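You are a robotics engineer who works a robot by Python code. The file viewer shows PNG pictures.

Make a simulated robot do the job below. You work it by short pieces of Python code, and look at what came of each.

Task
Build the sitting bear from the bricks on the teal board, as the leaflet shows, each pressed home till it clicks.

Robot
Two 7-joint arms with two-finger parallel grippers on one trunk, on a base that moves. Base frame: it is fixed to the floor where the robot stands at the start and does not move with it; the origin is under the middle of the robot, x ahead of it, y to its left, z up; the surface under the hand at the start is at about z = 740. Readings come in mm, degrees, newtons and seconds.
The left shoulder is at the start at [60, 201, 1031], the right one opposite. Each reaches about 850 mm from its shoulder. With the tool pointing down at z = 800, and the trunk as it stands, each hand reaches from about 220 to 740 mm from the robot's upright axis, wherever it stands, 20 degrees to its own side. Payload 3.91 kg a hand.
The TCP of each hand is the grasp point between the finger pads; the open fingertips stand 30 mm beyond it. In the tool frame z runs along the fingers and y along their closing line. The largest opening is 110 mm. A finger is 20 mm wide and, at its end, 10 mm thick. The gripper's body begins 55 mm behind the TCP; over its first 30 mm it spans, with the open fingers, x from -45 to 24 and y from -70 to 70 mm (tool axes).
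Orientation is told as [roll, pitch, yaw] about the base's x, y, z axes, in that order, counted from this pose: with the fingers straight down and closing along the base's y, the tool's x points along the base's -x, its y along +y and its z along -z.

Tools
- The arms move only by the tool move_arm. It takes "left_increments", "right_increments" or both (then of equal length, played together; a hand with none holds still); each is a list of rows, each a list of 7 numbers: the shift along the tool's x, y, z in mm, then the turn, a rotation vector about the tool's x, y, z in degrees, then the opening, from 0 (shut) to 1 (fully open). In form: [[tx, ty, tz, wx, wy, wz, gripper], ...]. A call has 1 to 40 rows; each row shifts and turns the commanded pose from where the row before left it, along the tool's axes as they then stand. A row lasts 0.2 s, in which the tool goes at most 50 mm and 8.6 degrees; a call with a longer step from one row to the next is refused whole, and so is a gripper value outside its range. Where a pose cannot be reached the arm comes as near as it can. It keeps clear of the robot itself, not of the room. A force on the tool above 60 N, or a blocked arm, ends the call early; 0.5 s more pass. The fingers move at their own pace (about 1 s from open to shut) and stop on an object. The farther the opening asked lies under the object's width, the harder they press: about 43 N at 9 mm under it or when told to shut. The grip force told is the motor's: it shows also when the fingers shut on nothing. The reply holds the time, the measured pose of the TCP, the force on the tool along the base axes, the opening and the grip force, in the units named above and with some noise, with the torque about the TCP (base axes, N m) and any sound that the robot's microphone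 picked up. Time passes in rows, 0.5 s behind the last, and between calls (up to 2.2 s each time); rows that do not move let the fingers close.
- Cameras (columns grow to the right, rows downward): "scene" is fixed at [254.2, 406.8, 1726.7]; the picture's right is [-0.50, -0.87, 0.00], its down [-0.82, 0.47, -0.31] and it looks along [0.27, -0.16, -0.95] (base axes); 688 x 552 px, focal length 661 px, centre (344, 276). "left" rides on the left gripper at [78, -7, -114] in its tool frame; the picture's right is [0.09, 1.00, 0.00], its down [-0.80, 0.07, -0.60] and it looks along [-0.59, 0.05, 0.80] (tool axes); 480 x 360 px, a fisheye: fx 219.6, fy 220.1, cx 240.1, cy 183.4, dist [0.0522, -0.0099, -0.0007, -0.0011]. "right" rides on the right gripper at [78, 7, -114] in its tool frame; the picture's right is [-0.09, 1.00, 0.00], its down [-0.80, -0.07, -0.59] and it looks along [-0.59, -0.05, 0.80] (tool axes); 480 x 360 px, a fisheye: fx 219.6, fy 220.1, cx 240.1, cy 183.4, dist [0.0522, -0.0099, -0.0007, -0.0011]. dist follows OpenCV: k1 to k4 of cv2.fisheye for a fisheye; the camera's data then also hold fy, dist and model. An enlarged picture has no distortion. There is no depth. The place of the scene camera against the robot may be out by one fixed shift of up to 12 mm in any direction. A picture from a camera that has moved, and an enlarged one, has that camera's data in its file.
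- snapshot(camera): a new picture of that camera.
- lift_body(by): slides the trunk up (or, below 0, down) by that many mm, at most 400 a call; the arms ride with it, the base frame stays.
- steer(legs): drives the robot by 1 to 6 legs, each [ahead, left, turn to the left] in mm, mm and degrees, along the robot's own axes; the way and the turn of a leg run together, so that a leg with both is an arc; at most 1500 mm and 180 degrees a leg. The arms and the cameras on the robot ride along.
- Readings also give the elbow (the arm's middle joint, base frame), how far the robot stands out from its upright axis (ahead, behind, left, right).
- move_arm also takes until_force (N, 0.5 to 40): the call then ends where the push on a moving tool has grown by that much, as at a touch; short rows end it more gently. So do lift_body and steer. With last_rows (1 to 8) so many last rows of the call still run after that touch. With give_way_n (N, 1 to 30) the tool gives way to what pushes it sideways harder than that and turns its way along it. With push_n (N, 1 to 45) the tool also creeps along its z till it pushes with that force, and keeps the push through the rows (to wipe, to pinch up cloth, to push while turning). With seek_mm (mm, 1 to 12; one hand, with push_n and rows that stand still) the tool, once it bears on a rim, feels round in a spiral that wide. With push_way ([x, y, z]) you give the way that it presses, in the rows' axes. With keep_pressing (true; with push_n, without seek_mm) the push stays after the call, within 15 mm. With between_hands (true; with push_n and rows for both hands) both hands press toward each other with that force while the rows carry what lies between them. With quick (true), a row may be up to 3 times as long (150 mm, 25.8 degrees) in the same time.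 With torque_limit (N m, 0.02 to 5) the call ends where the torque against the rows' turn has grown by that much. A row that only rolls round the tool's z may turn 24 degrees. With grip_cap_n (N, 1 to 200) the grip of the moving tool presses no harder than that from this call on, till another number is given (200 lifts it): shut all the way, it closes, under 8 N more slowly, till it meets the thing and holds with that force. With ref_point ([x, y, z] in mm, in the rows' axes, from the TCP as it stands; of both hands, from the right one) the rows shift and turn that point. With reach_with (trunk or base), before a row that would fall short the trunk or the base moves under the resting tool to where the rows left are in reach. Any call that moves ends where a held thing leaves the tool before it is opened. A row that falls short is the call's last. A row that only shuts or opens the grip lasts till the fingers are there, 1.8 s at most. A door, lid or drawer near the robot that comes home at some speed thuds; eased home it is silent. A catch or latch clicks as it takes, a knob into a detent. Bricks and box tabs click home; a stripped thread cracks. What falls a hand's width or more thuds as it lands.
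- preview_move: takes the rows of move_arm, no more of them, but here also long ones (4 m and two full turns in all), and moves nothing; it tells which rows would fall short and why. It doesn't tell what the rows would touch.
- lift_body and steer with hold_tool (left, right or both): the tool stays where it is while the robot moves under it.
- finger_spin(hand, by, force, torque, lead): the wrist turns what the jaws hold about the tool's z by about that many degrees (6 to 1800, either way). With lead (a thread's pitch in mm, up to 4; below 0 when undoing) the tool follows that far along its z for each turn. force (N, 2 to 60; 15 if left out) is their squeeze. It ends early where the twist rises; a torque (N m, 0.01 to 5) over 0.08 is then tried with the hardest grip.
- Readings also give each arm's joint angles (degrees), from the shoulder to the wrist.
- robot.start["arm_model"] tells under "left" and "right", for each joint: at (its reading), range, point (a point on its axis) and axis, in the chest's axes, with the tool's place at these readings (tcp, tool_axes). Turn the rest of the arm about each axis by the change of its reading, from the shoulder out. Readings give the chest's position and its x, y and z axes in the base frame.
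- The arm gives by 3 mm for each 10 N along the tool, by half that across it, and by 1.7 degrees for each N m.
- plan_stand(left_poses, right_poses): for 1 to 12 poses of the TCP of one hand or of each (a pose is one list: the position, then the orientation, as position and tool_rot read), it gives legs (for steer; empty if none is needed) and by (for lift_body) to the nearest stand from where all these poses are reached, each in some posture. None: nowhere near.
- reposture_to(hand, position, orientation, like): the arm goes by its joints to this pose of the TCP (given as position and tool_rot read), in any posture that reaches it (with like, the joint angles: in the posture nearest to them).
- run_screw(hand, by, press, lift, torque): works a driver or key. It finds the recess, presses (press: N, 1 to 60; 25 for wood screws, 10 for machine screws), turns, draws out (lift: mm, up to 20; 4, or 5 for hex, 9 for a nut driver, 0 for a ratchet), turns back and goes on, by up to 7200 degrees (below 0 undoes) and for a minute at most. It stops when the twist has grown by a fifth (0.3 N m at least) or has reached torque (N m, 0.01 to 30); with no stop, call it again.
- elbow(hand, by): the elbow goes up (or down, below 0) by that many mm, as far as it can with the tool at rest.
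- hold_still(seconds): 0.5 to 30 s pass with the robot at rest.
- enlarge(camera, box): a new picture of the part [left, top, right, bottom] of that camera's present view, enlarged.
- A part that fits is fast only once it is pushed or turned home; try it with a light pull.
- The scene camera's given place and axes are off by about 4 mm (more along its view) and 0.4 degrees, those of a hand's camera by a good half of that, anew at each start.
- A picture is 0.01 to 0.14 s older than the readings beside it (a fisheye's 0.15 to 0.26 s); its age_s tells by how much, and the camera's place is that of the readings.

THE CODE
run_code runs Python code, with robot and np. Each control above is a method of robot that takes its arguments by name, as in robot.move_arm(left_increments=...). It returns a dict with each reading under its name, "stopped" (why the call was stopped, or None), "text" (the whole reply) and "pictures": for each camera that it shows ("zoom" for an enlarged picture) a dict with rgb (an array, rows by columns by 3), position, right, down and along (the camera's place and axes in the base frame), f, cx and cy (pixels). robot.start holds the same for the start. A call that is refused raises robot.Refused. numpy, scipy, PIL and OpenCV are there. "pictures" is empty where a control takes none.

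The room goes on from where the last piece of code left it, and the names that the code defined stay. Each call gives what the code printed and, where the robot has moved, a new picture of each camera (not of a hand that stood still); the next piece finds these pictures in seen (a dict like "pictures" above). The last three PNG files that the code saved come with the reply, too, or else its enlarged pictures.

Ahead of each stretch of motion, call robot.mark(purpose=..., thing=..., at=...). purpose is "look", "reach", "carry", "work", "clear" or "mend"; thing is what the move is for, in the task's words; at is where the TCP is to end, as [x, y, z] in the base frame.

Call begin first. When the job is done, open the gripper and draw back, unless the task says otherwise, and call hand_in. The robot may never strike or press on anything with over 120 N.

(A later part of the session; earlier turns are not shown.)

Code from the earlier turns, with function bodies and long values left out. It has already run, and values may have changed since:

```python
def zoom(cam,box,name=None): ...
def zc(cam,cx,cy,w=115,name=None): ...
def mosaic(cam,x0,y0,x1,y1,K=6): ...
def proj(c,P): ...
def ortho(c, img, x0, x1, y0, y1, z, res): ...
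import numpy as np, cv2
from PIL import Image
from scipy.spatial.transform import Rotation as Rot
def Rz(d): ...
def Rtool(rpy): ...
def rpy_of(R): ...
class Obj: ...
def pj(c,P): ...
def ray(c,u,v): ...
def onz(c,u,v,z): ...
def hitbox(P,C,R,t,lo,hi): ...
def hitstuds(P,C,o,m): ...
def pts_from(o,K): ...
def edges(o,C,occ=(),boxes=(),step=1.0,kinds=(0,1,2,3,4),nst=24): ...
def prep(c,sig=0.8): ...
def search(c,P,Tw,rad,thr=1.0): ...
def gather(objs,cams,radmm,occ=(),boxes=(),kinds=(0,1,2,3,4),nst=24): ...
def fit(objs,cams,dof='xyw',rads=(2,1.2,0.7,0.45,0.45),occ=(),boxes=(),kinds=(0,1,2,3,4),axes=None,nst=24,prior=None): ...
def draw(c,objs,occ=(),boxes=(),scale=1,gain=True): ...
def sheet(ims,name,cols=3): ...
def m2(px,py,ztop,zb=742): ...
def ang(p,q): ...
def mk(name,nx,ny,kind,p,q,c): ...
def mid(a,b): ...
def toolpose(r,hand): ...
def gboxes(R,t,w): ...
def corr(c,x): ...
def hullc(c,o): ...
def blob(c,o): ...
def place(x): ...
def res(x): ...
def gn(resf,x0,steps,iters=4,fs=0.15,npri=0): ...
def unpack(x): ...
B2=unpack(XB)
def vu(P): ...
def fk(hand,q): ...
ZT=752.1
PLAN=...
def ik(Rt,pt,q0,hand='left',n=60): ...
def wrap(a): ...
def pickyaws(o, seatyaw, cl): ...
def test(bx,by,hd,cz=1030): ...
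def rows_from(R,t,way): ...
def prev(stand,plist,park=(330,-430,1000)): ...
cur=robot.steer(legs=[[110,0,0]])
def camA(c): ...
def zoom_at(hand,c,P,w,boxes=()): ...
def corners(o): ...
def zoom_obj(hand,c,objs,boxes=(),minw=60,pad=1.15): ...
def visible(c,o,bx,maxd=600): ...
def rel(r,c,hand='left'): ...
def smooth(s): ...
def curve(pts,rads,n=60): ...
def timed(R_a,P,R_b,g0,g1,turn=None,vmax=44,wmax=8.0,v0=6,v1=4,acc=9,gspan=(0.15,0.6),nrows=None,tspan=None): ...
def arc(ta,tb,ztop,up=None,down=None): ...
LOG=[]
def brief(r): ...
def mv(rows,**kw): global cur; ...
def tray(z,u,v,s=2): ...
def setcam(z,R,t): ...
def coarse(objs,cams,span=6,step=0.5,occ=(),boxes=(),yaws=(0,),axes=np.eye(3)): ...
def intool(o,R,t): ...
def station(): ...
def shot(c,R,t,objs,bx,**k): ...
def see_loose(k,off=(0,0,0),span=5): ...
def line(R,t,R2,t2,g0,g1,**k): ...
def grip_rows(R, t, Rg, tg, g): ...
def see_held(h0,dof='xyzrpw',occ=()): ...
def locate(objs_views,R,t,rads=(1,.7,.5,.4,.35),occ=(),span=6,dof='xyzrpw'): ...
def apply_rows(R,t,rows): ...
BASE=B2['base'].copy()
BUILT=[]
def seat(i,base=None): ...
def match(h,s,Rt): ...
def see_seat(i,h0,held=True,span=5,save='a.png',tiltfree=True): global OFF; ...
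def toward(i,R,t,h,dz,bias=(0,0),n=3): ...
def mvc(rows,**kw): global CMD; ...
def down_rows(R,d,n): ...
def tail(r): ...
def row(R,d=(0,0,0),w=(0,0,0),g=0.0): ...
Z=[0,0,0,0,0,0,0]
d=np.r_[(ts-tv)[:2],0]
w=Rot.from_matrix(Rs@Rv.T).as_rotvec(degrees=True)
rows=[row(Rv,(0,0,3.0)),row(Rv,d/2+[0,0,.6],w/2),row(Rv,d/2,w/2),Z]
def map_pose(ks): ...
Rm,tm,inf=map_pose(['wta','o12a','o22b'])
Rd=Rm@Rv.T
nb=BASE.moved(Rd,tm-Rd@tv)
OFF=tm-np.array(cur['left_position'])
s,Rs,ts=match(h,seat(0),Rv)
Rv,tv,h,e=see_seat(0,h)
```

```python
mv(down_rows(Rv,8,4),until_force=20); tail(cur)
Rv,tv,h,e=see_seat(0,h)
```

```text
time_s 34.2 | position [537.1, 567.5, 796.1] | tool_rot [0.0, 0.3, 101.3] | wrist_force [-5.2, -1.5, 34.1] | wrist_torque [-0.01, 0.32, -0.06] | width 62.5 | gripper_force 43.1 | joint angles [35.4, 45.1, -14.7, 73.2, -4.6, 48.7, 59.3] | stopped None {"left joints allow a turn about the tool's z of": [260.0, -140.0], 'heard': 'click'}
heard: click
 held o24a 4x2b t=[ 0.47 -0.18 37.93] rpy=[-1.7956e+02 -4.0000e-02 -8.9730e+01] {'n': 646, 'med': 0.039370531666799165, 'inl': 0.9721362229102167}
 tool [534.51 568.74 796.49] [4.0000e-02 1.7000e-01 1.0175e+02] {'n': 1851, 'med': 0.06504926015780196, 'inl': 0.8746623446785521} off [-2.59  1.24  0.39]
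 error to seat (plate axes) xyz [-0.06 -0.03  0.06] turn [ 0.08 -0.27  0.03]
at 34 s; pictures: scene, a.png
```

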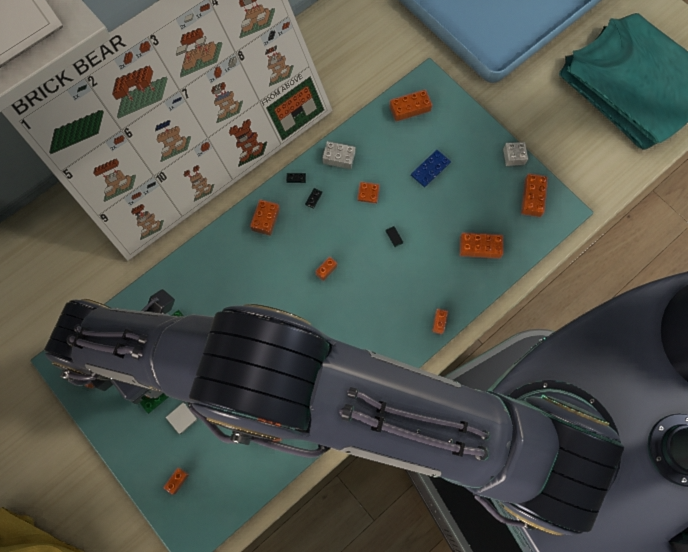

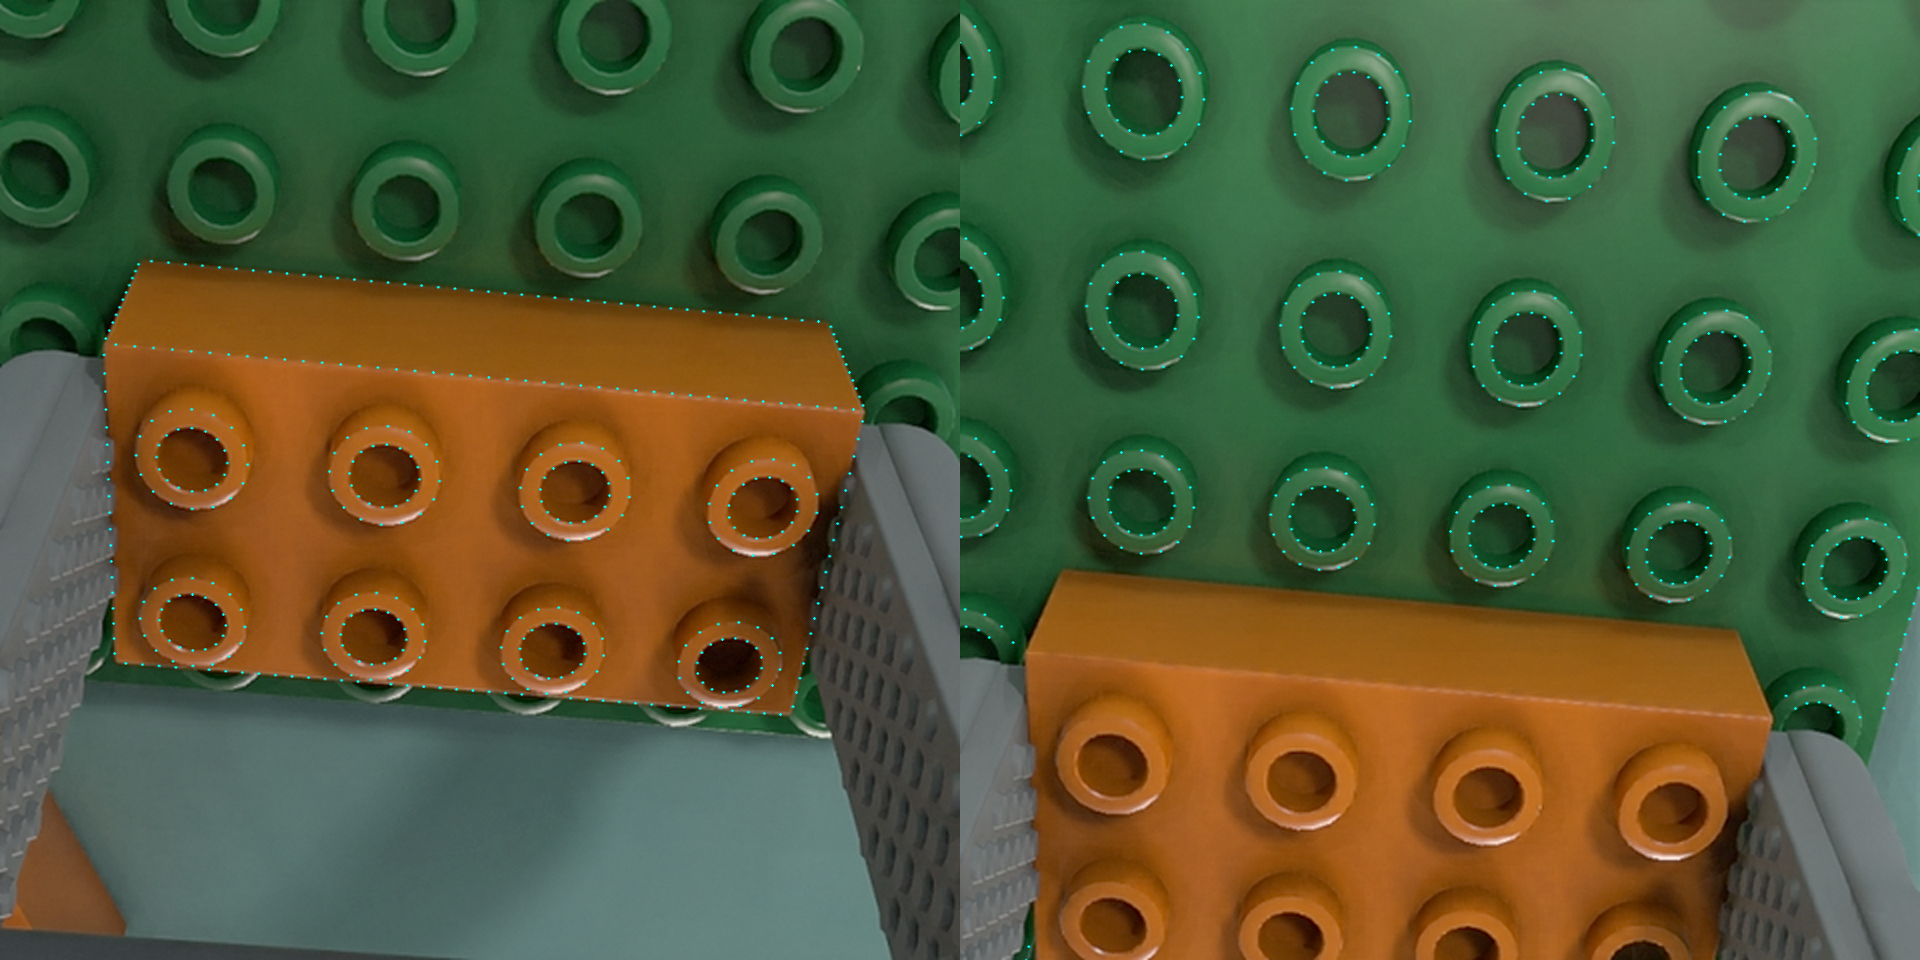

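```python
lib8=r'''
DATA=[]
def dr_R():
    R=Rtool([0,0,0])
    for rows,kw,r in LOG:
        for q in rows: R=R@Rot.from_rotvec(q[3:6],degrees=True).as_matrix()
    return R
def note_pose(R,t,tag,w=1.0):
    DATA.append(dict(n=len(LOG),R=R,t=t,Rd=dr_R(),tag=tag,w=w,q=cur['left_joint angles']))
def cmdR():
    """commanded orientation in the map: dead reckoning plus the mean offset of the readings"""
    R=Rtool([0,0,0]); es=[]
    for rows,kw,r in LOG:
        for q in rows: R=R@Rot.from_rotvec(q[3:6],degrees=True).as_matrix()
        if abs(r['left_wrist_force'][2])<3: es.append(Rot.from_matrix(Rtool(r['left_tool_rot'])@R.T).as_rotvec())
    return Rot.from_rotvec(np.mean(es[-25:],0)).as_matrix()@R
def poly(o): return (np.array([[o.a,o.b,0],[-o.a,o.b,0],[-o.a,-o.b,0],[o.a,-o.b,0]])@o.R.T+o.t)[:,:2]
def pdist(A,Bp):
    def d1(A,Bp):
        pts=np.concatenate([np.linspace(A[i],A[(i+1)%4],12) for i in range(4)])
        return min(-cv2.pointPolygonTest(Bp.astype(np.float32),(float(p[0]),float(p[1])),True) for p in pts)
    return min(d1(A,Bp),d1(Bp,A))
def fingerpolys(R,t,w):
    return [(np.array([[10,s*w/2,30],[-10,s*w/2,30],[-10,s*(w/2+13),30],[10,s*(w/2+13),30]])@R.T+t)[:,:2] for s in (1,-1)]
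def gwidth(i):
    nm,x,y,z,yw,cl,off=PLAN[i]; o=B2[nm]; return (o.nx if ((yw==90)==(cl=='y')) else o.ny)*16-0.5
def clearance(i,R,t,w):
    done={p[0] for p in PLAN[:i+1]}
    oth=[o for k,o in B2.items() if k not in done and k!='base']+[BASE]
    return min((round(pdist(f,poly(o)),1),o.name) for f in fingerpolys(R,t,w) for o in oth)
PLACE_YAW={}
def place_R(i):
    return Rtool([0,0,BASE.yaw+PLACE_YAW.get(i,0 if PLAN[i][5]=='y' else -90)])
def grasp_pose(i,yaw,o=None,tip=None):
    nm,x,y,z,yw,cl,off=PLAN[i]; o=o or B2[nm]
    ys=np.array(pickyaws(o,yw,cl)); y_=yaw+wrap(ys-yaw)[np.abs(wrap(ys-yaw)).argmin()]
    R=Rtool([0,0,y_]); otool=place_R(i).T@BASE.R@[off[0],off[1],0]
    tip=tip if tip is not None else (7.5 if o.kind=='b' else 0.9)
    return R,o.t+R@otool+[0,0,tip+30],y_
def unload_open(R,t,i,depth,extra=8):
    g=(gwidth(i)+extra)/110
    robot.mark(purpose='clear',thing='let go of '+NAME[i],at=list(map(float,t)))
    rows=[row(R,(0,0,depth/2))]*2 if depth>0.5 else []
    mv(rows+[[0,0,0,0,0,0,g]]); tail(cur); return g
def top_z(): return max([ZT+11]+[o.t[2]+o.h+4.5 for o in BUILT])
def reach(i,t0,g0,yaw,hover=None,close=True,margin=11,ztop=None,up=None):
    R0_=cmdR(); Rg,tg,y_=grasp_pose(i,yaw); w=gwidth(i)+margin; g=w/110
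    print(' clearance',clearance(i,Rg,tg,w),'yaw',round(y_,1))
    te=tg+[0,0,hover or 0]
    za=top_z()+30+18; zb=max(ZT+24+30+22,te[2]+15)
    if ztop: za,zb=ztop
    P=arc(t0,te,(max(za,zb),zb),up=(top_z()+30-t0[2]-4) if up is None else up,down=0 if hover else 16)
    way=timed(R0_,P,Rg,g0,g,turn=y_-rpy_of(R0_)[2],tspan=(0.03,0.95),v1=3)
    rows=rows_from(R0_,t0,way)
    if close and not hover: rows+=[[0,0,0,0,0,0,g],[0,0,0,0,0,0,0.]]
    p=robot.preview_move(left_increments=rows)['text']; assert p=='every row is in reach',p
    robot.mark(purpose='reach',thing=NAME[i],at=list(map(float,tg)))
    mv(rows); tail(cur); return Rg,te,g
'''
open('lib8.py','w').write(lib8); exec(lib8)
NAME=['orange 2x4 brick (first leg)','orange 2x2 brick (between the legs)','orange 2x4 brick (second leg)','white 2x2 tile (first foot)','white 2x2 tile (second foot)','orange 2x4 brick (hips)',
 'orange 1x2 brick (belly, first side)','white 2x2 brick (belly)','orange 1x2 brick (belly, second side)','orange 2x3 brick (first arm)','orange 2x3 brick (second arm)','blue 2x4 plate (scarf)',
 'orange 1x2 brick (first cheek)','white 2x3 brick (snout)','orange 1x2 brick (second cheek)','black 1x2 plate (first eye)','orange 2x2 plate (between the eyes)','black 1x2 plate (second eye)',
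 'black 1x2 tile (nose)','orange 2x4 brick (top of the head)','orange 2x2 brick (first ear)','orange 2x2 brick (second ear)']
print(rpy_of(cmdR()).round(2),rpy_of(dr_R()).round(2))
for y in (58,148): R_,t_,_=grasp_pose(1,y); print(y,clearance(1,R_,t_,42.5))
g=unload_open(Rv,tv,0,14.5)
BUILT.append(seat(0))
Rv,tv,_,_=see_seat(0,None,held=False)
def rebase(Rv,tv,ks):
    global BASE,BUILT,OFF
    Rm,tm,inf=map_pose(ks); Rd=Rm@Rv.T; nb=BASE.moved(Rd,tm-Rd@tv); print(' plate',nb,inf)
    BASE.t=np.r_[nb.t[:2],ZT]; BASE.R=Rz(nb.yaw); BUILT[:]=[seat(i) for i in range(len(BUILT))]; OFF=tm-np.array(cur['left_position'])
    return Rm,tm
Rv,tv=rebase(Rv,tv,['wta','o12a','o22b']); print(tv,rpy_of(Rv))
```

```text
[  0.12   0.51 101.46] [-1.0000e-02  6.0000e-01  1.0164e+02]
58 (4.8, 'o23b')
148 (10.2, 'o23b')
time_s 35.3 | position [538.1, 566.7, 794.0] | tool_rot [0.4, 0.6, 101.8] | wrist_force [0.4, 0.5, 0.9] | wrist_torque [-0.03, -0.01, -0.03] | width 71.1 | gripper_force 0.0 | joint angles [35.2, 44.9, -14.9, 73.5, -4.4, 48.9, 59.7] | stopped None {"left joints allow a turn about the tool's z of": [260.0, -140.0]}

 tool [534.15 568.63 794.66] [  0.29   0.54 101.73] {'n': 2866, 'med': 0.06892344243725332, 'inl': 0.8960223307745987} off [-3.95  1.93  0.66]
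 plate base 8x6p t=[541.48 536.   752.14] rpy=[-2.0000e-02 -7.0000e-02  1.0168e+02] {'n': 768, 'med': 0.06563948216632437, 'inl': 0.8567708333333334}
[534.41396894 567.66682656 794.74573412] [  0.2715435    0.47117815 101.95301445]
at 35 s; pictures: scene, left, a.png
```

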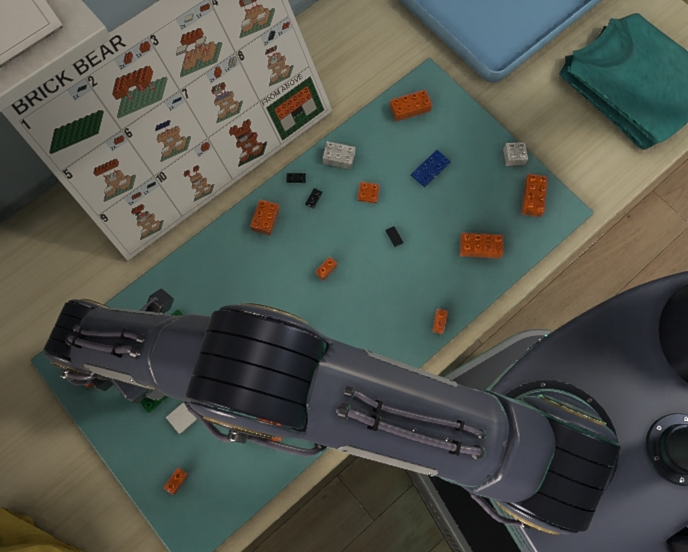

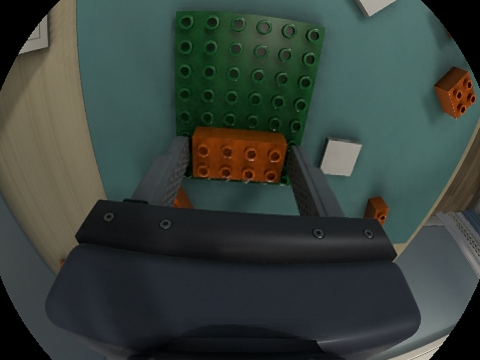

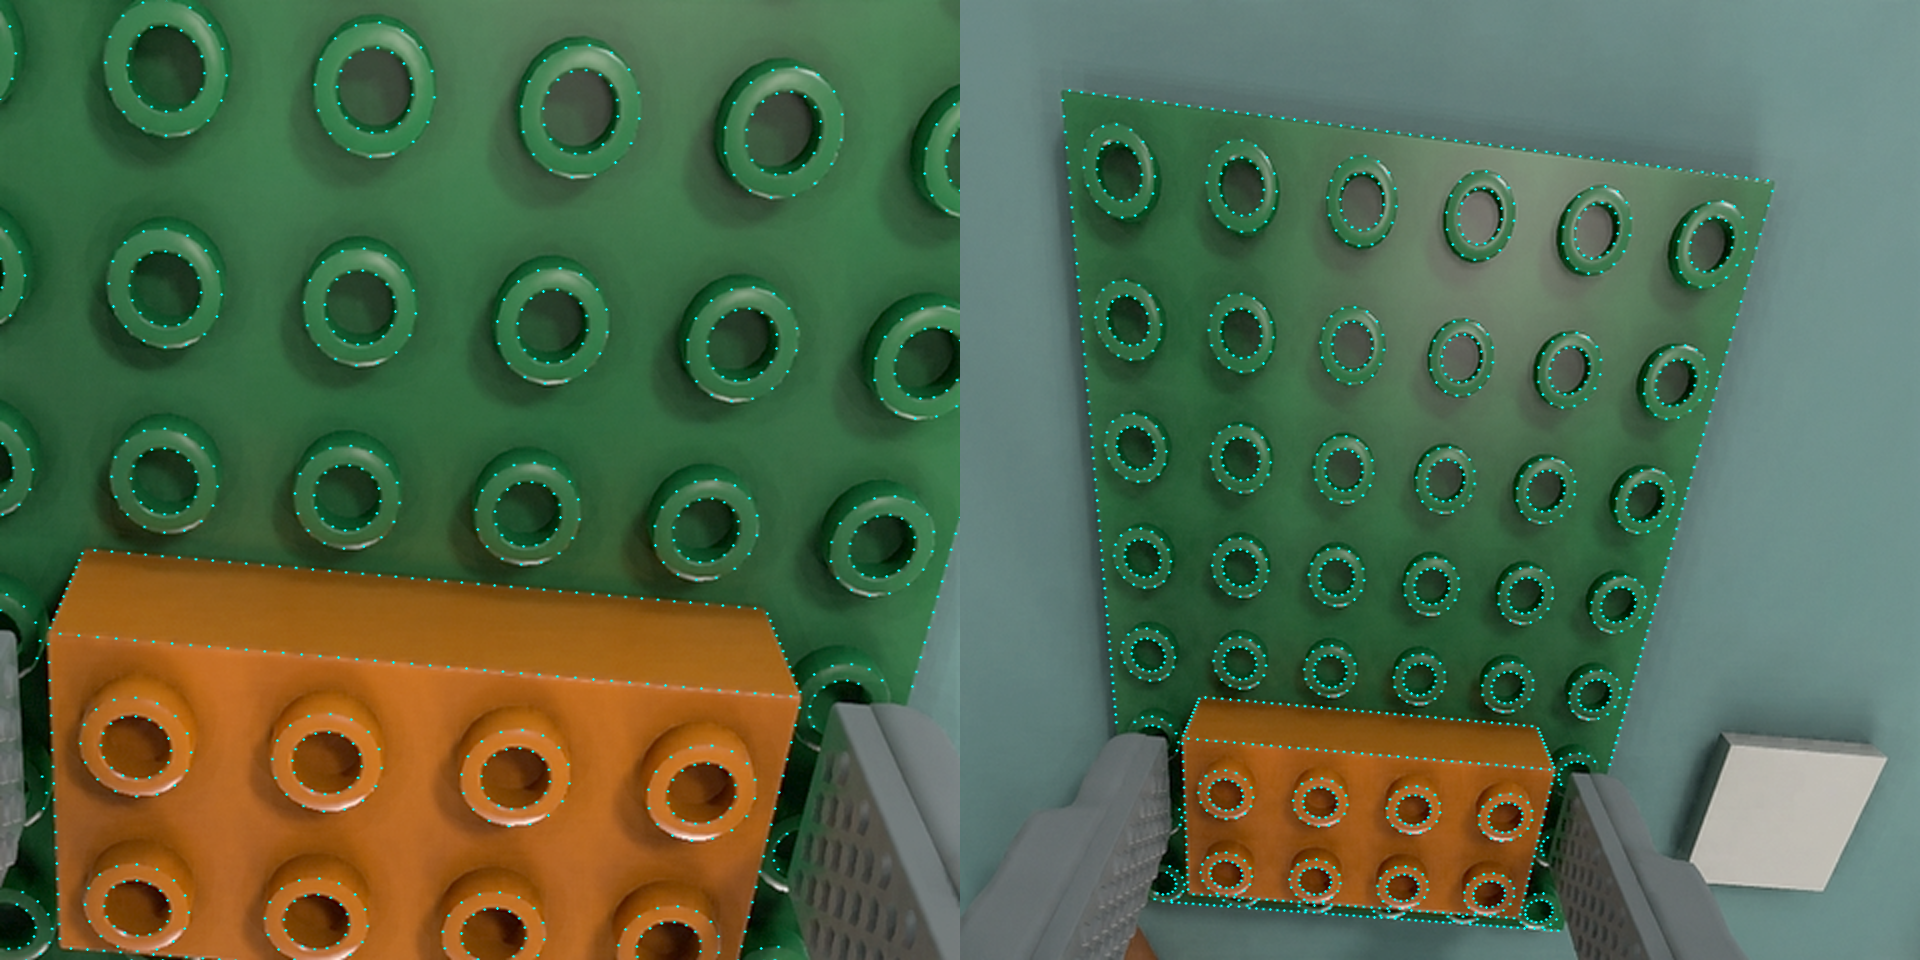

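```python
Rg,tg,g=reach(1,tv,g,148)
def after_grip(i,Rg,tg,o=None,save='a.png'):
    """held brick in the tool, and the tool's pose in the map"""
    global OFF
    o=o or B2[PLAN[i][0]]
    R,t,c,bx=station(); h0=intool(o,Rg,tg); ow=h0.moved(R,t)
    z=shot(c,R,t,[ow],bx,pad=1.4); ow=coarse([ow],[z],4.5,axes=R)[0]
    ow,_=fit(ow,[z],'xyzw',rads=(1.5,1,.7,.5),axes=R)
    h,inf,z,ow=see_held(intool(ow,R,t)); print(' held',h,inf)
    sheet([draw(z,[ow],scale=2)],save)
    # the brick has kept its place but for the closing line
    Rc=cmdR(); tv=o.t-Rc@h.t; y=Rc[:,1]
    rd=np.array(cur['left_position'])+OFF; tv=tv+y*np.clip((0.5*(rd+tg)-tv)@y,-3,3)
    print(' tool',tv.round(2),'aim',tg.round(2),'reading+off',rd.round(1),'rot',rpy_of(Rc).round(2))
    return h,tv
h,tv=after_grip(1,Rg,tg)
```

```text
clearance (10.2, 'o23b') yaw 147.9
time_s 39.5 | position [407.3, 386.1, 789.4] | tool_rot [0.0, -0.1, 148.0] | wrist_force [-0.3, 0.4, 0.9] | wrist_torque [-0.01, 0.01, -0.03] | width 30.4 | gripper_force 43.6 | joint angles [10.4, 30.2, -32.7, 124.7, 0.1, 16.5, 110.2] | stopped None {'left_mean force': [-0.11, 0.04, 0.01], 'right_mean force': [-0.07, 0.15, 0.03], "left joints allow a turn about the tool's z of": [340.0, -120.0]}

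 held o22c 2x2b t=[ 2.44 -0.29 38.02] rpy=[-179.97    0.2     0.18] {'n': 366, 'med': 0.030921600541681936, 'inl': 0.9234972677595629}
 tool [402.04 387.38 790.14] aim [403.8  385.61 789.62] reading+off [403.6 387.1 790.1] rot [ 0.0000e+00 -1.0000e-02  1.4794e+02]
at 40 s; pictures: scene, left, a.png
```

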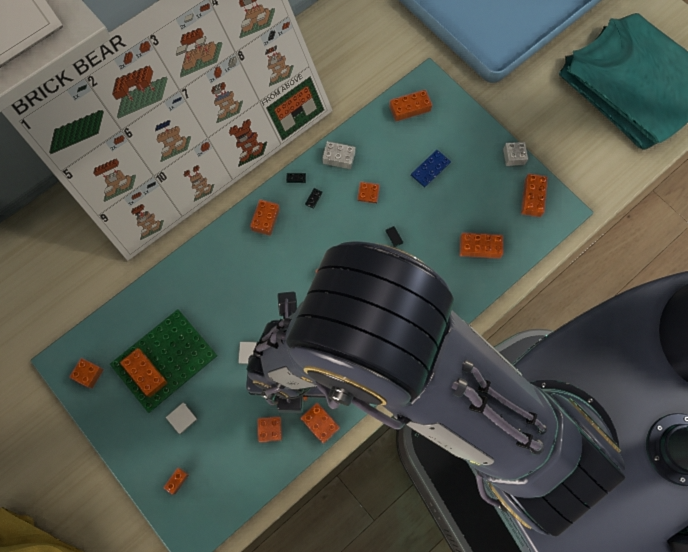

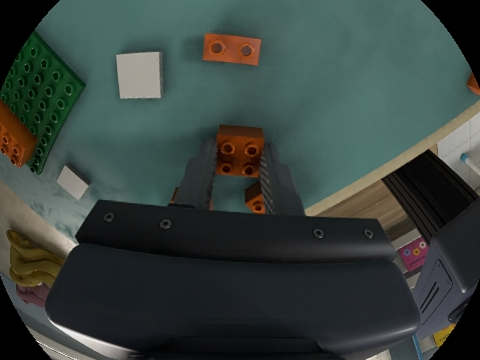

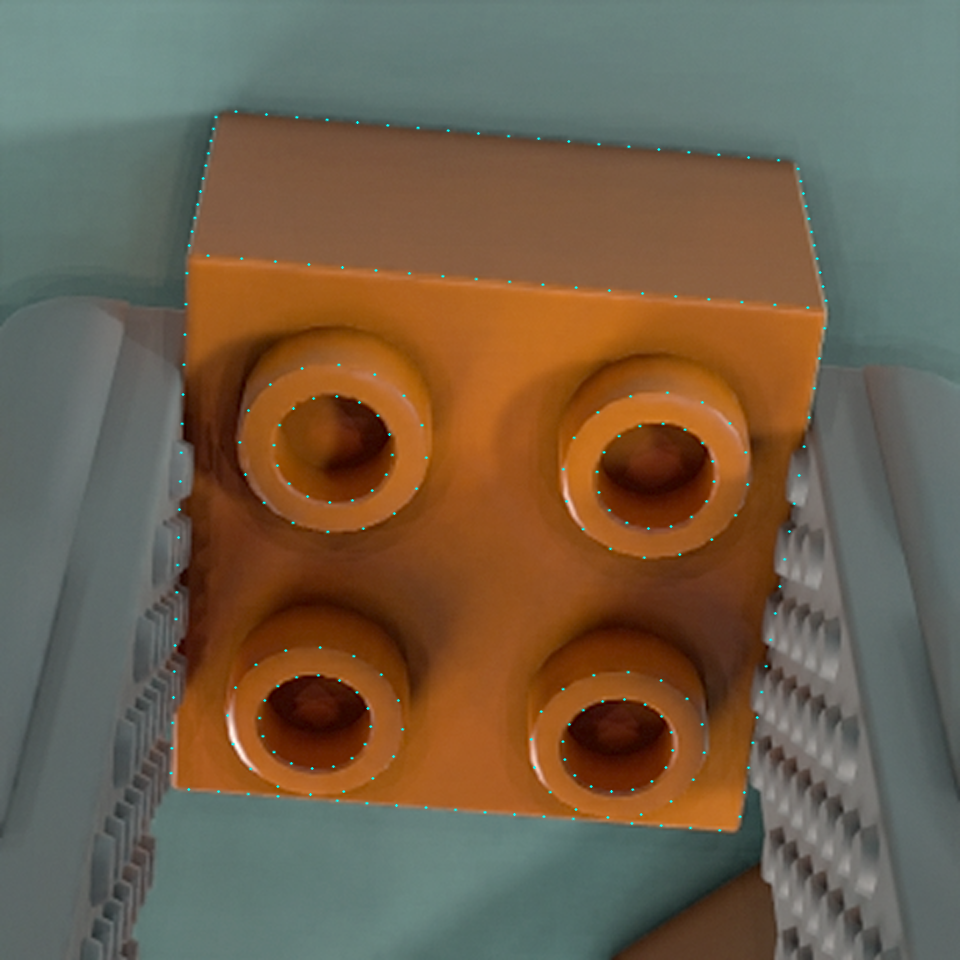

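```python
lib9=r'''
def carry(i,h,t0,dz=8.5,bias=(0,0),clear=14,ztop=None):
    R0_=cmdR(); s,Rs,ts=match(h,seat(i),place_R(i)); te=ts+BASE.R@[bias[0],bias[1],dz]
    hb=h.t[2]                      # brick's bottom under the TCP
    zb=max(top_z()+clear+hb,te[2]+14); za=max(ZT+24+clear+hb,zb-15)
    if ztop: za,zb=ztop
    dn=max(0,top_z()+hb-te[2]-2)
    P=arc(t0,te,(max(za,zb),zb),up=16,down=dn)
    turn=rpy_of(Rs)[2]-rpy_of(R0_)[2]
    turn=(rpy_of(Rs)[2]+100)%360-100-((rpy_of(R0_)[2]+100)%360-100)
    way=timed(R0_,P,Rs,0,0,turn=turn,tspan=(0.04,0.93),v1=2.0)
    rows=rows_from(R0_,t0,way)
    p=robot.preview_move(left_increments=rows)['text']; assert p=='every row is in reach',p
    robot.mark(purpose='carry',thing=NAME[i]+' to its studs',at=list(map(float,ts)))
    mv(rows); tail(cur); print(' aim',te.round(2),rpy_of(Rs).round(2))
def errsize(i,e):
    o=B2[PLAN[i][0]]; return np.hypot(e[0],e[1])+0.6*abs(np.radians(e[5]))*(max(o.nx,o.ny)-1)*8
FINE=[]
def nudge(i,R,t,h,e,dz,bias=(0,0),gain=1.0,tilt=0.35):
    s,Rs,ts=match(h,seat(i),R)
    w=Rot.from_matrix(Rs@R.T).as_rotvec(degrees=True)
    if np.hypot(*w[:2])<tilt: w[:2]=0
    if abs(w[2])<0.15: w[2]=0
    R2=Rot.from_rotvec(w,degrees=True).as_matrix()@R
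    d=s.t+BASE.R@[bias[0],bias[1],dz]-(R2@h.t+t); d[:2]*=gain
    n=2 if np.linalg.norm(d)>2.5 else 1
    rows=[row(R,d/n,w/n)]*n+[Z]
    mv(rows); FINE.append(dict(i=i,e=e,d=BASE.R.T@d,w=BASE.R.T@w,q=cur['left_joint angles']))
    out=see_seat(i,h); FINE[-1]['e2']=out[3]; return out
'''
open('lib9.py','w').write(lib9); exec(lib9)
carry(1,h,tv,bias=(-4,0))
Rv,tv,h,e=see_seat(1,h)
```

```text
time_s 42.3 | position [560.5, 534.6, 802.1] | tool_rot [-0.2, -0.1, 102.0] | wrist_force [-0.5, 0.7, 0.1] | wrist_torque [0.0, -0.01, -0.01] | width 30.4 | gripper_force 42.9 | joint angles [29.8, 44.4, -16.1, 75.6, -5.3, 47.8, 65.0] | stopped None {"left joints allow a turn about the tool's z of": [270.0, -140.0]}

 aim [557.22 537.52 805.02] [ 3.0000e-02 -2.0000e-01  1.0186e+02]
 held o22c 2x2b t=[ 2.41 -0.27 37.96] rpy=[-1.7998e+02  5.0000e-02  1.4000e-01] {'n': 365, 'med': 0.03377986256328462, 'inl': 0.9616438356164384}
 tool [557.55 536.05 804.32] [ -0.23  -0.29 102.06] {'n': 1676, 'med': 0.05655060111807821, 'inl': 0.9343675417661098} off [-2.95  1.45  2.22]
 error to seat (plate axes) xyz [-5.41 -0.18  7.85] turn [-0.25 -0.24  0.24]
at 42 s; pictures: scene, left, a.png
```

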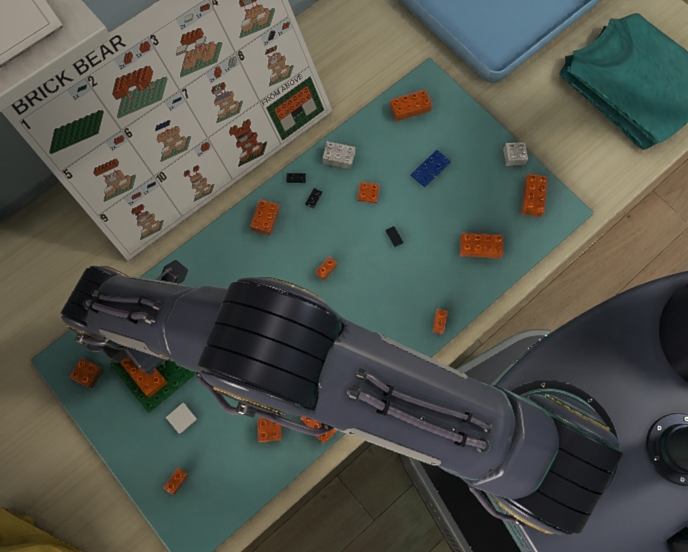

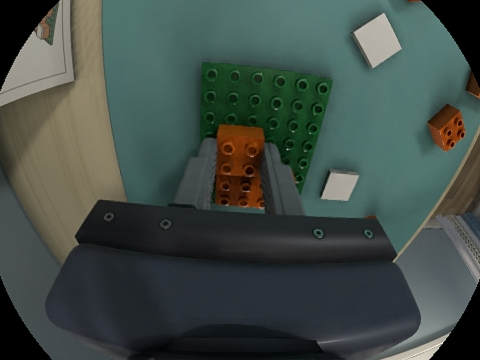

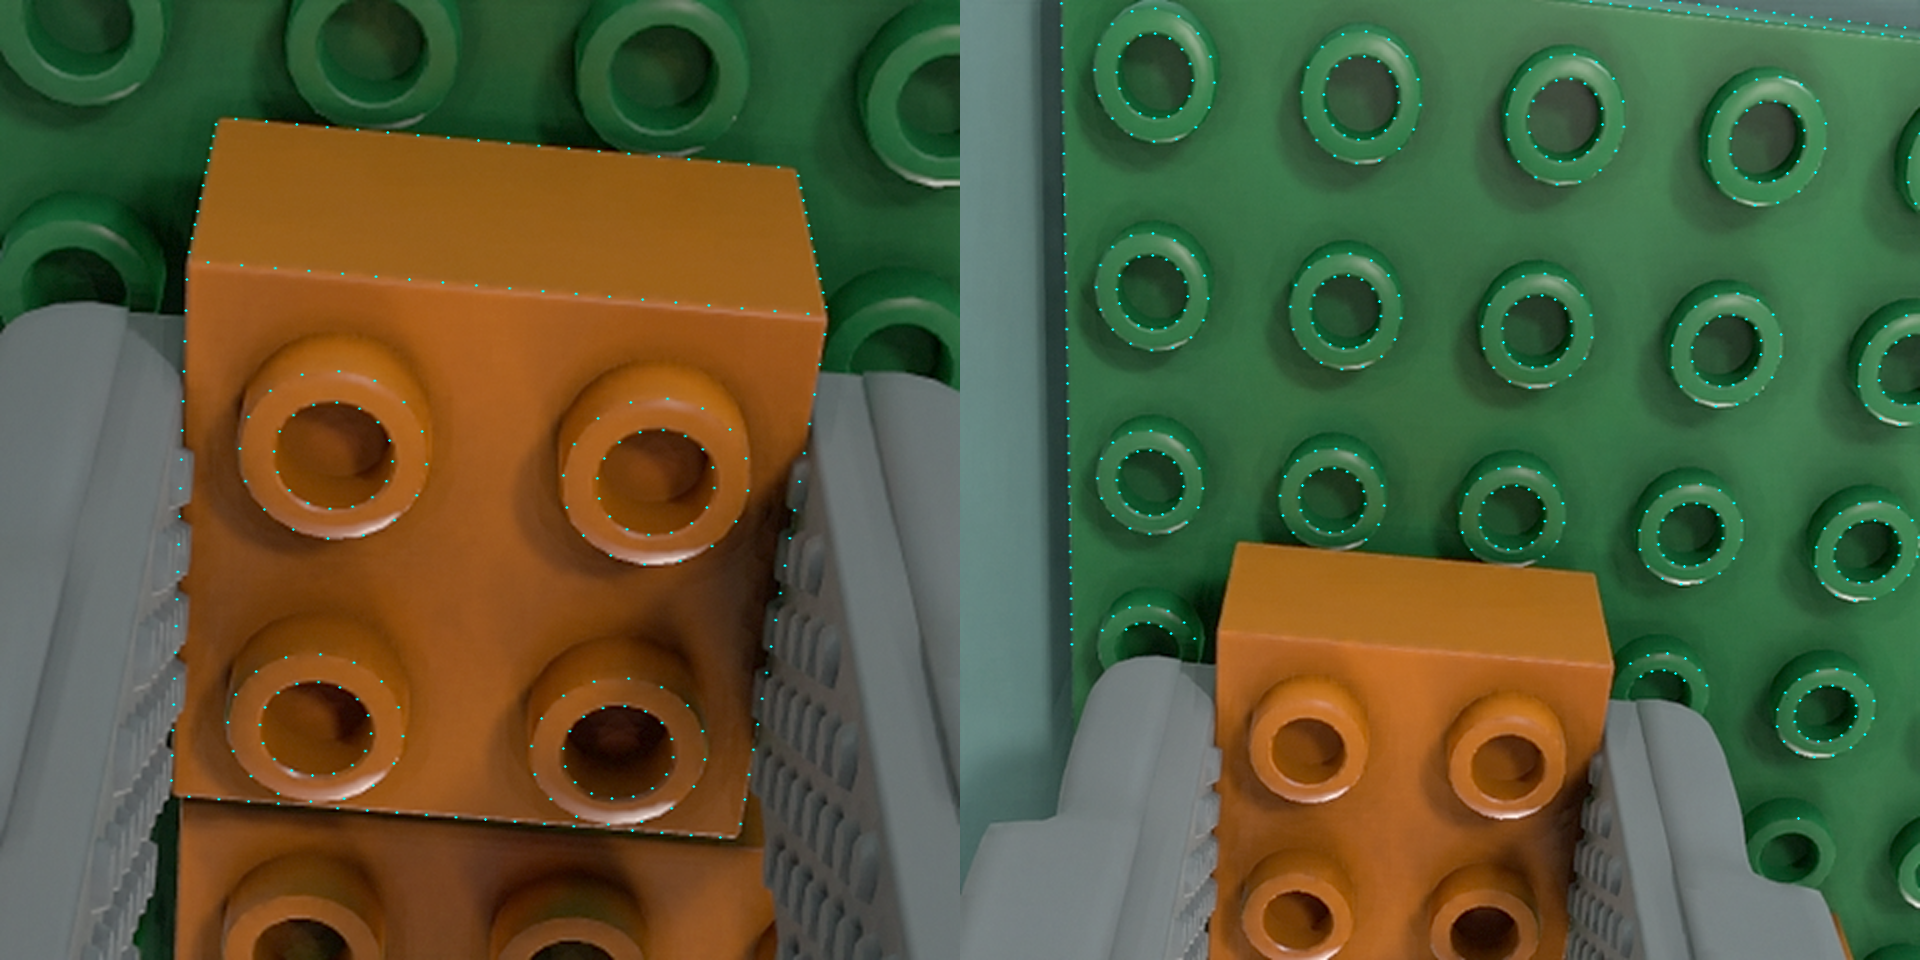

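```python
Rv,tv,h,e=nudge(1,Rv,tv,h,e,6.0,bias=(0.1,0))
print(errsize(1,e))
```

```text
time_s 43.0 | position [559.5, 539.2, 802.6] | tool_rot [-0.2, -0.1, 102.0] | wrist_force [0.5, 0.1, -0.2] | wrist_torque [0.0, 0.03, -0.03] | width 30.4 | gripper_force 42.9 | joint angles [30.4, 44.5, -16.0, 75.2, -5.2, 47.9, 64.4] | stopped None {"left joints allow a turn about the tool's z of": [270.0, -140.0]}
 held o22c 2x2b t=[ 2.43 -0.27 37.96] rpy=[-1.7999e+02  8.0000e-02  1.4000e-01] {'n': 366, 'med': 0.03270928989400738, 'inl': 0.9562841530054644}
 tool [556.89 539.39 802.26] [ -0.17  -0.18 102.07] {'n': 1798, 'med': 0.05618885729415283, 'inl': 0.8959955506117909} off [-2.61  0.19 -0.34]
 error to seat (plate axes) xyz [-2.1  -0.17  5.79] turn [-0.18 -0.1   0.25]
2.1314230670133028
at 43 s; pictures: scene, left, a.png
```

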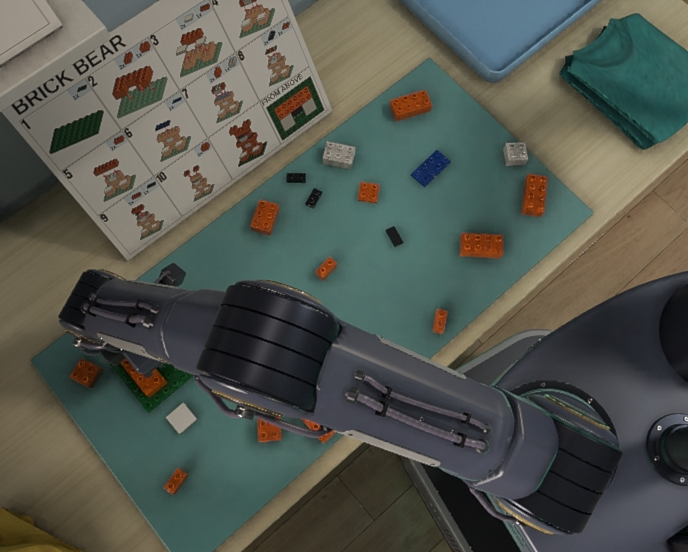

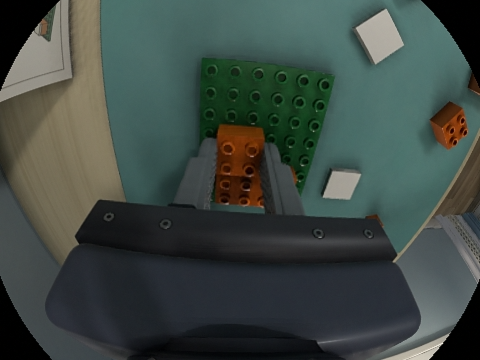

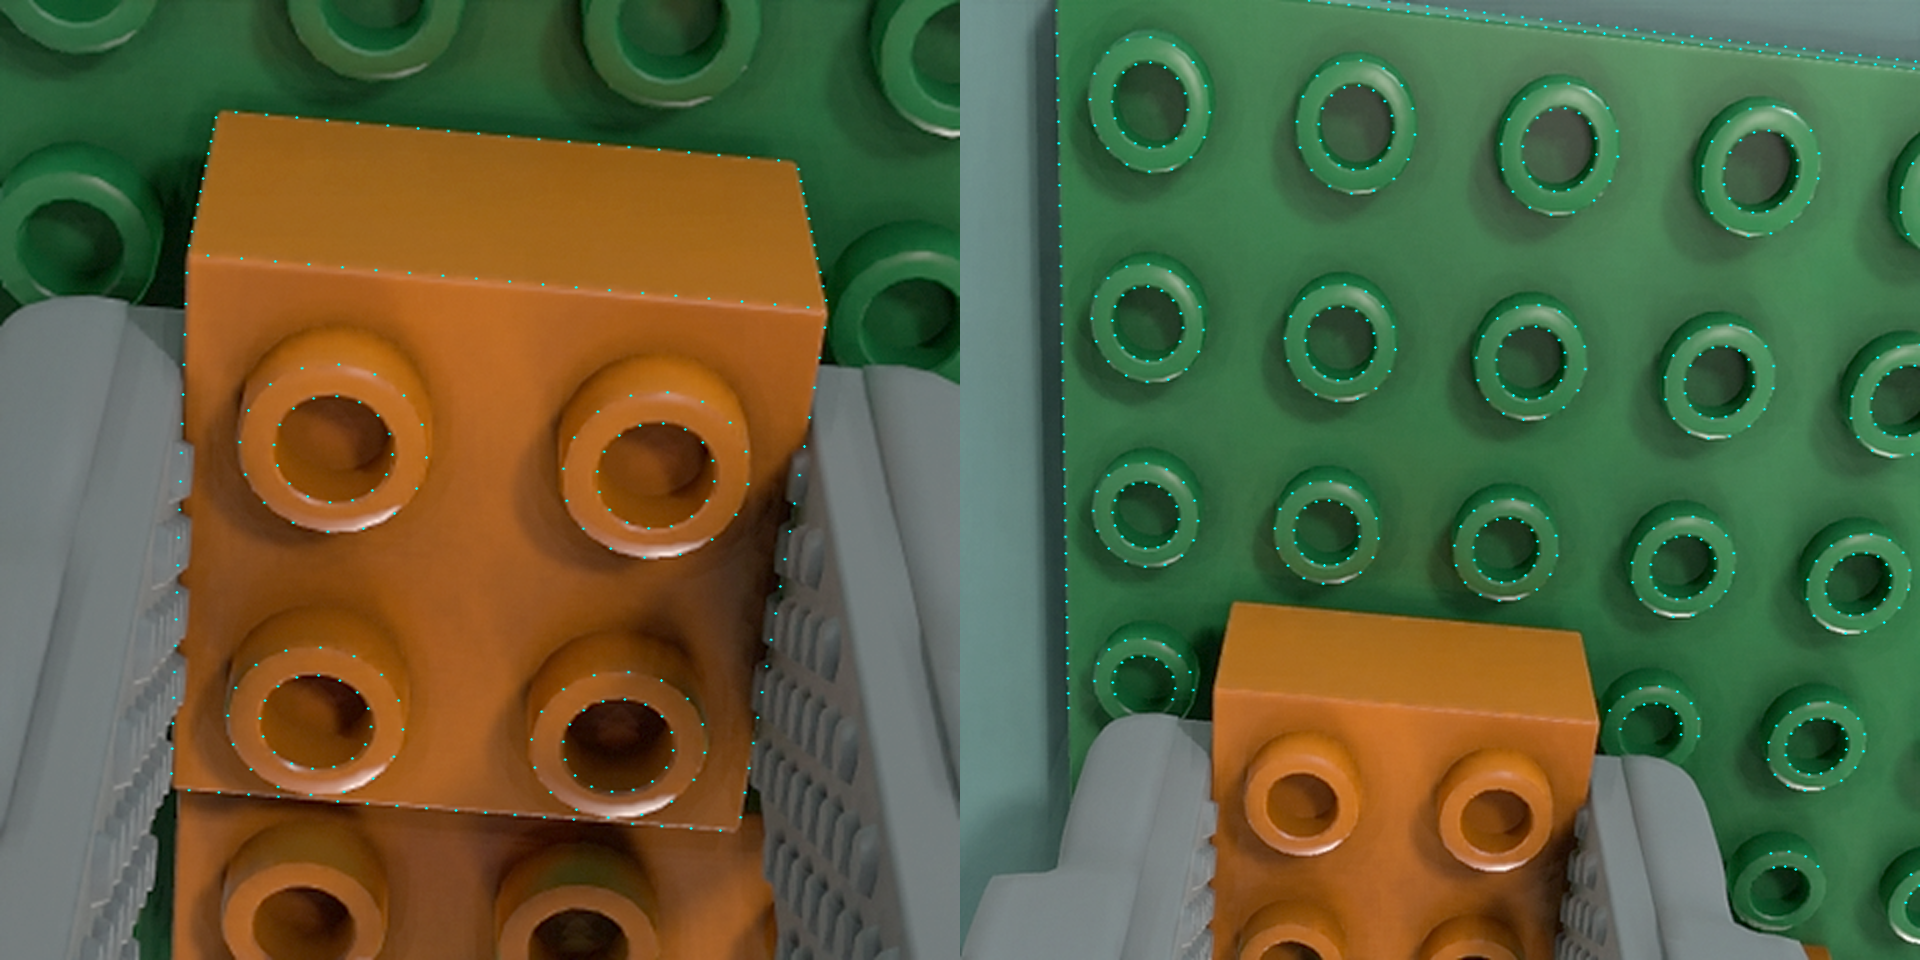

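```python
Rv,tv,h,e=see_seat(1,h)
def settle(s=0.5):
    global cur
    cur=robot.hold_still(seconds=s); brief(cur)
settle()
Rv,tv,h,e=see_seat(1,h,save='b.png')
import os; os.remove('a.png'); os.remove('b.png')
Image.fromarray(np.zeros((8,8,3),np.uint8)).save('z.png')
```

```text
held o22c 2x2b t=[ 2.42 -0.26 37.97] rpy=[1.8e+02 9.0e-02 1.3e-01] {'n': 366, 'med': 0.03086213764734995, 'inl': 0.9672131147540983}
 tool [556.87 539.36 802.27] [ -0.19  -0.25 102.06] {'n': 1754, 'med': 0.05649821808837571, 'inl': 0.9167616875712656} off [-2.63  0.16 -0.33]
 error to seat (plate axes) xyz [-2.09 -0.15  5.79] turn [-0.18 -0.16  0.26]
time_s 43.5 | position [559.7, 539.0, 802.6] | tool_rot [-0.2, -0.1, 102.0] | wrist_force [1.0, -0.7, 0.0] | wrist_torque [0.03, -0.03, -0.03] | width 30.4 | gripper_force 42.8 | joint angles [30.3, 44.6, -16.0, 75.2, -5.2, 47.9, 64.4] | stopped None {'left_mean force': [-0.07, 0.11, -0.37], 'right_mean force': [0.04, 0.09, 0.01]}
 held o22c 2x2b t=[ 2.42 -0.27 37.96] rpy=[-1.7998e+02  6.0000e-02  1.4000e-01] {'n': 365, 'med': 0.03324557927288659, 'inl': 0.9616438356164384}
 tool [556.42 540.72 802.07] [ -0.24  -0.27 102.09] {'n': 1764, 'med': 0.057056080561020905, 'inl': 0.9297052154195011} off [-3.28  1.72 -0.53]
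 error to seat (plate axes) xyz [-0.65 -0.04  5.6 ] turn [-0.25 -0.2   0.27]
at 44 s; pictures: scene, z.png
```

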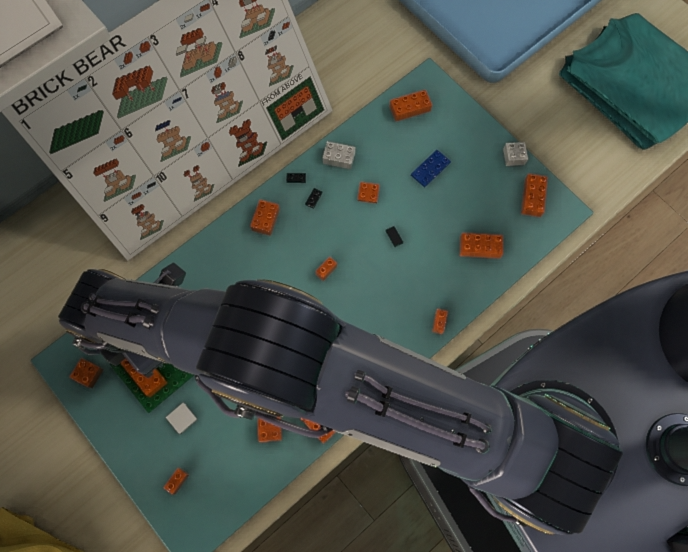

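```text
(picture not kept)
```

```python
lib9=lib9.replace("rows=[row(R,d/n,w/n)]*n+[Z]","rows=[row(R,d/n,w/n)]*n+[Z,Z]").replace("rows=rows_from(R0_,t0,way)\n","rows=rows_from(R0_,t0,way)+[Z,Z]\n")
lib9+=r'''
KZ=2.1
def press(i,R,t,h,e,F,corr=0.7,mark=True):
    s,Rs,ts=match(h,seat(i),R)
    if mark: robot.mark(purpose='work',thing='press home '+NAME[i],at=list(map(float,ts)))
    dxy=BASE.R@np.r_[-e[:2]*corr,0]; D=e[2]+F/KZ
    first=min(max(e[2]-4.6,0.3),2.0)
    n=int(np.ceil((D-first-2)/4.0))
    rows=[row(R,dxy+[0,0,-first]),row(R,(0,0,-2.0))]+[row(R,(0,0,-(D-first-2)/n))]*n+[Z,Z]
    r=mv(rows); tail(r)
    return see_seat(i,h)
def more(i,R,h,dF):
    D=dF/KZ; n=int(np.ceil(D/3)); r=mv([row(R,(0,0,-D/n))]*n+[Z,Z]); tail(r); return see_seat(i,h)
'''
open('lib9.py','w').write(lib9); keep=FINE; exec(lib9); FINE=[]
Rv,tv,h,e=press(1,Rv,tv,h,e,20)
```

```text
time_s 45.2 | position [560.1, 541.0, 796.1] | tool_rot [-0.1, -0.1, 101.7] | wrist_force [-0.1, -1.7, 18.5] | wrist_torque [-0.17, 0.24, -0.01] | width 30.4 | gripper_force 42.9 | joint angles [30.9, 45.8, -15.8, 74.0, -5.0, 48.1, 63.8] | stopped None {'left_mean force': [-0.34, -1.39, 18.56], 'right_mean force': [0.12, 0.02, -0.39], "left joints allow a turn about the tool's z of": [270.0, -140.0], 'heard': 'click'}
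heard: click
 held o22c 2x2b t=[ 2.41 -0.26 37.98] rpy=[1.8e+02 7.0e-02 1.5e-01] {'n': 365, 'med': 0.030691885374009124, 'inl': 0.9671232876712329}
 tool [556.49 541.56 796.23] [4.0000e-02 2.0000e-02 1.0186e+02] {'n': 1835, 'med': 0.05399501222925067, 'inl': 0.9111716621253406} off [-3.61  0.56  0.13]
 error to seat (plate axes) xyz [-0.02 -0.07 -0.25] turn [0.04 0.09 0.04]
at 45 s; pictures: scene, left, a.png
```

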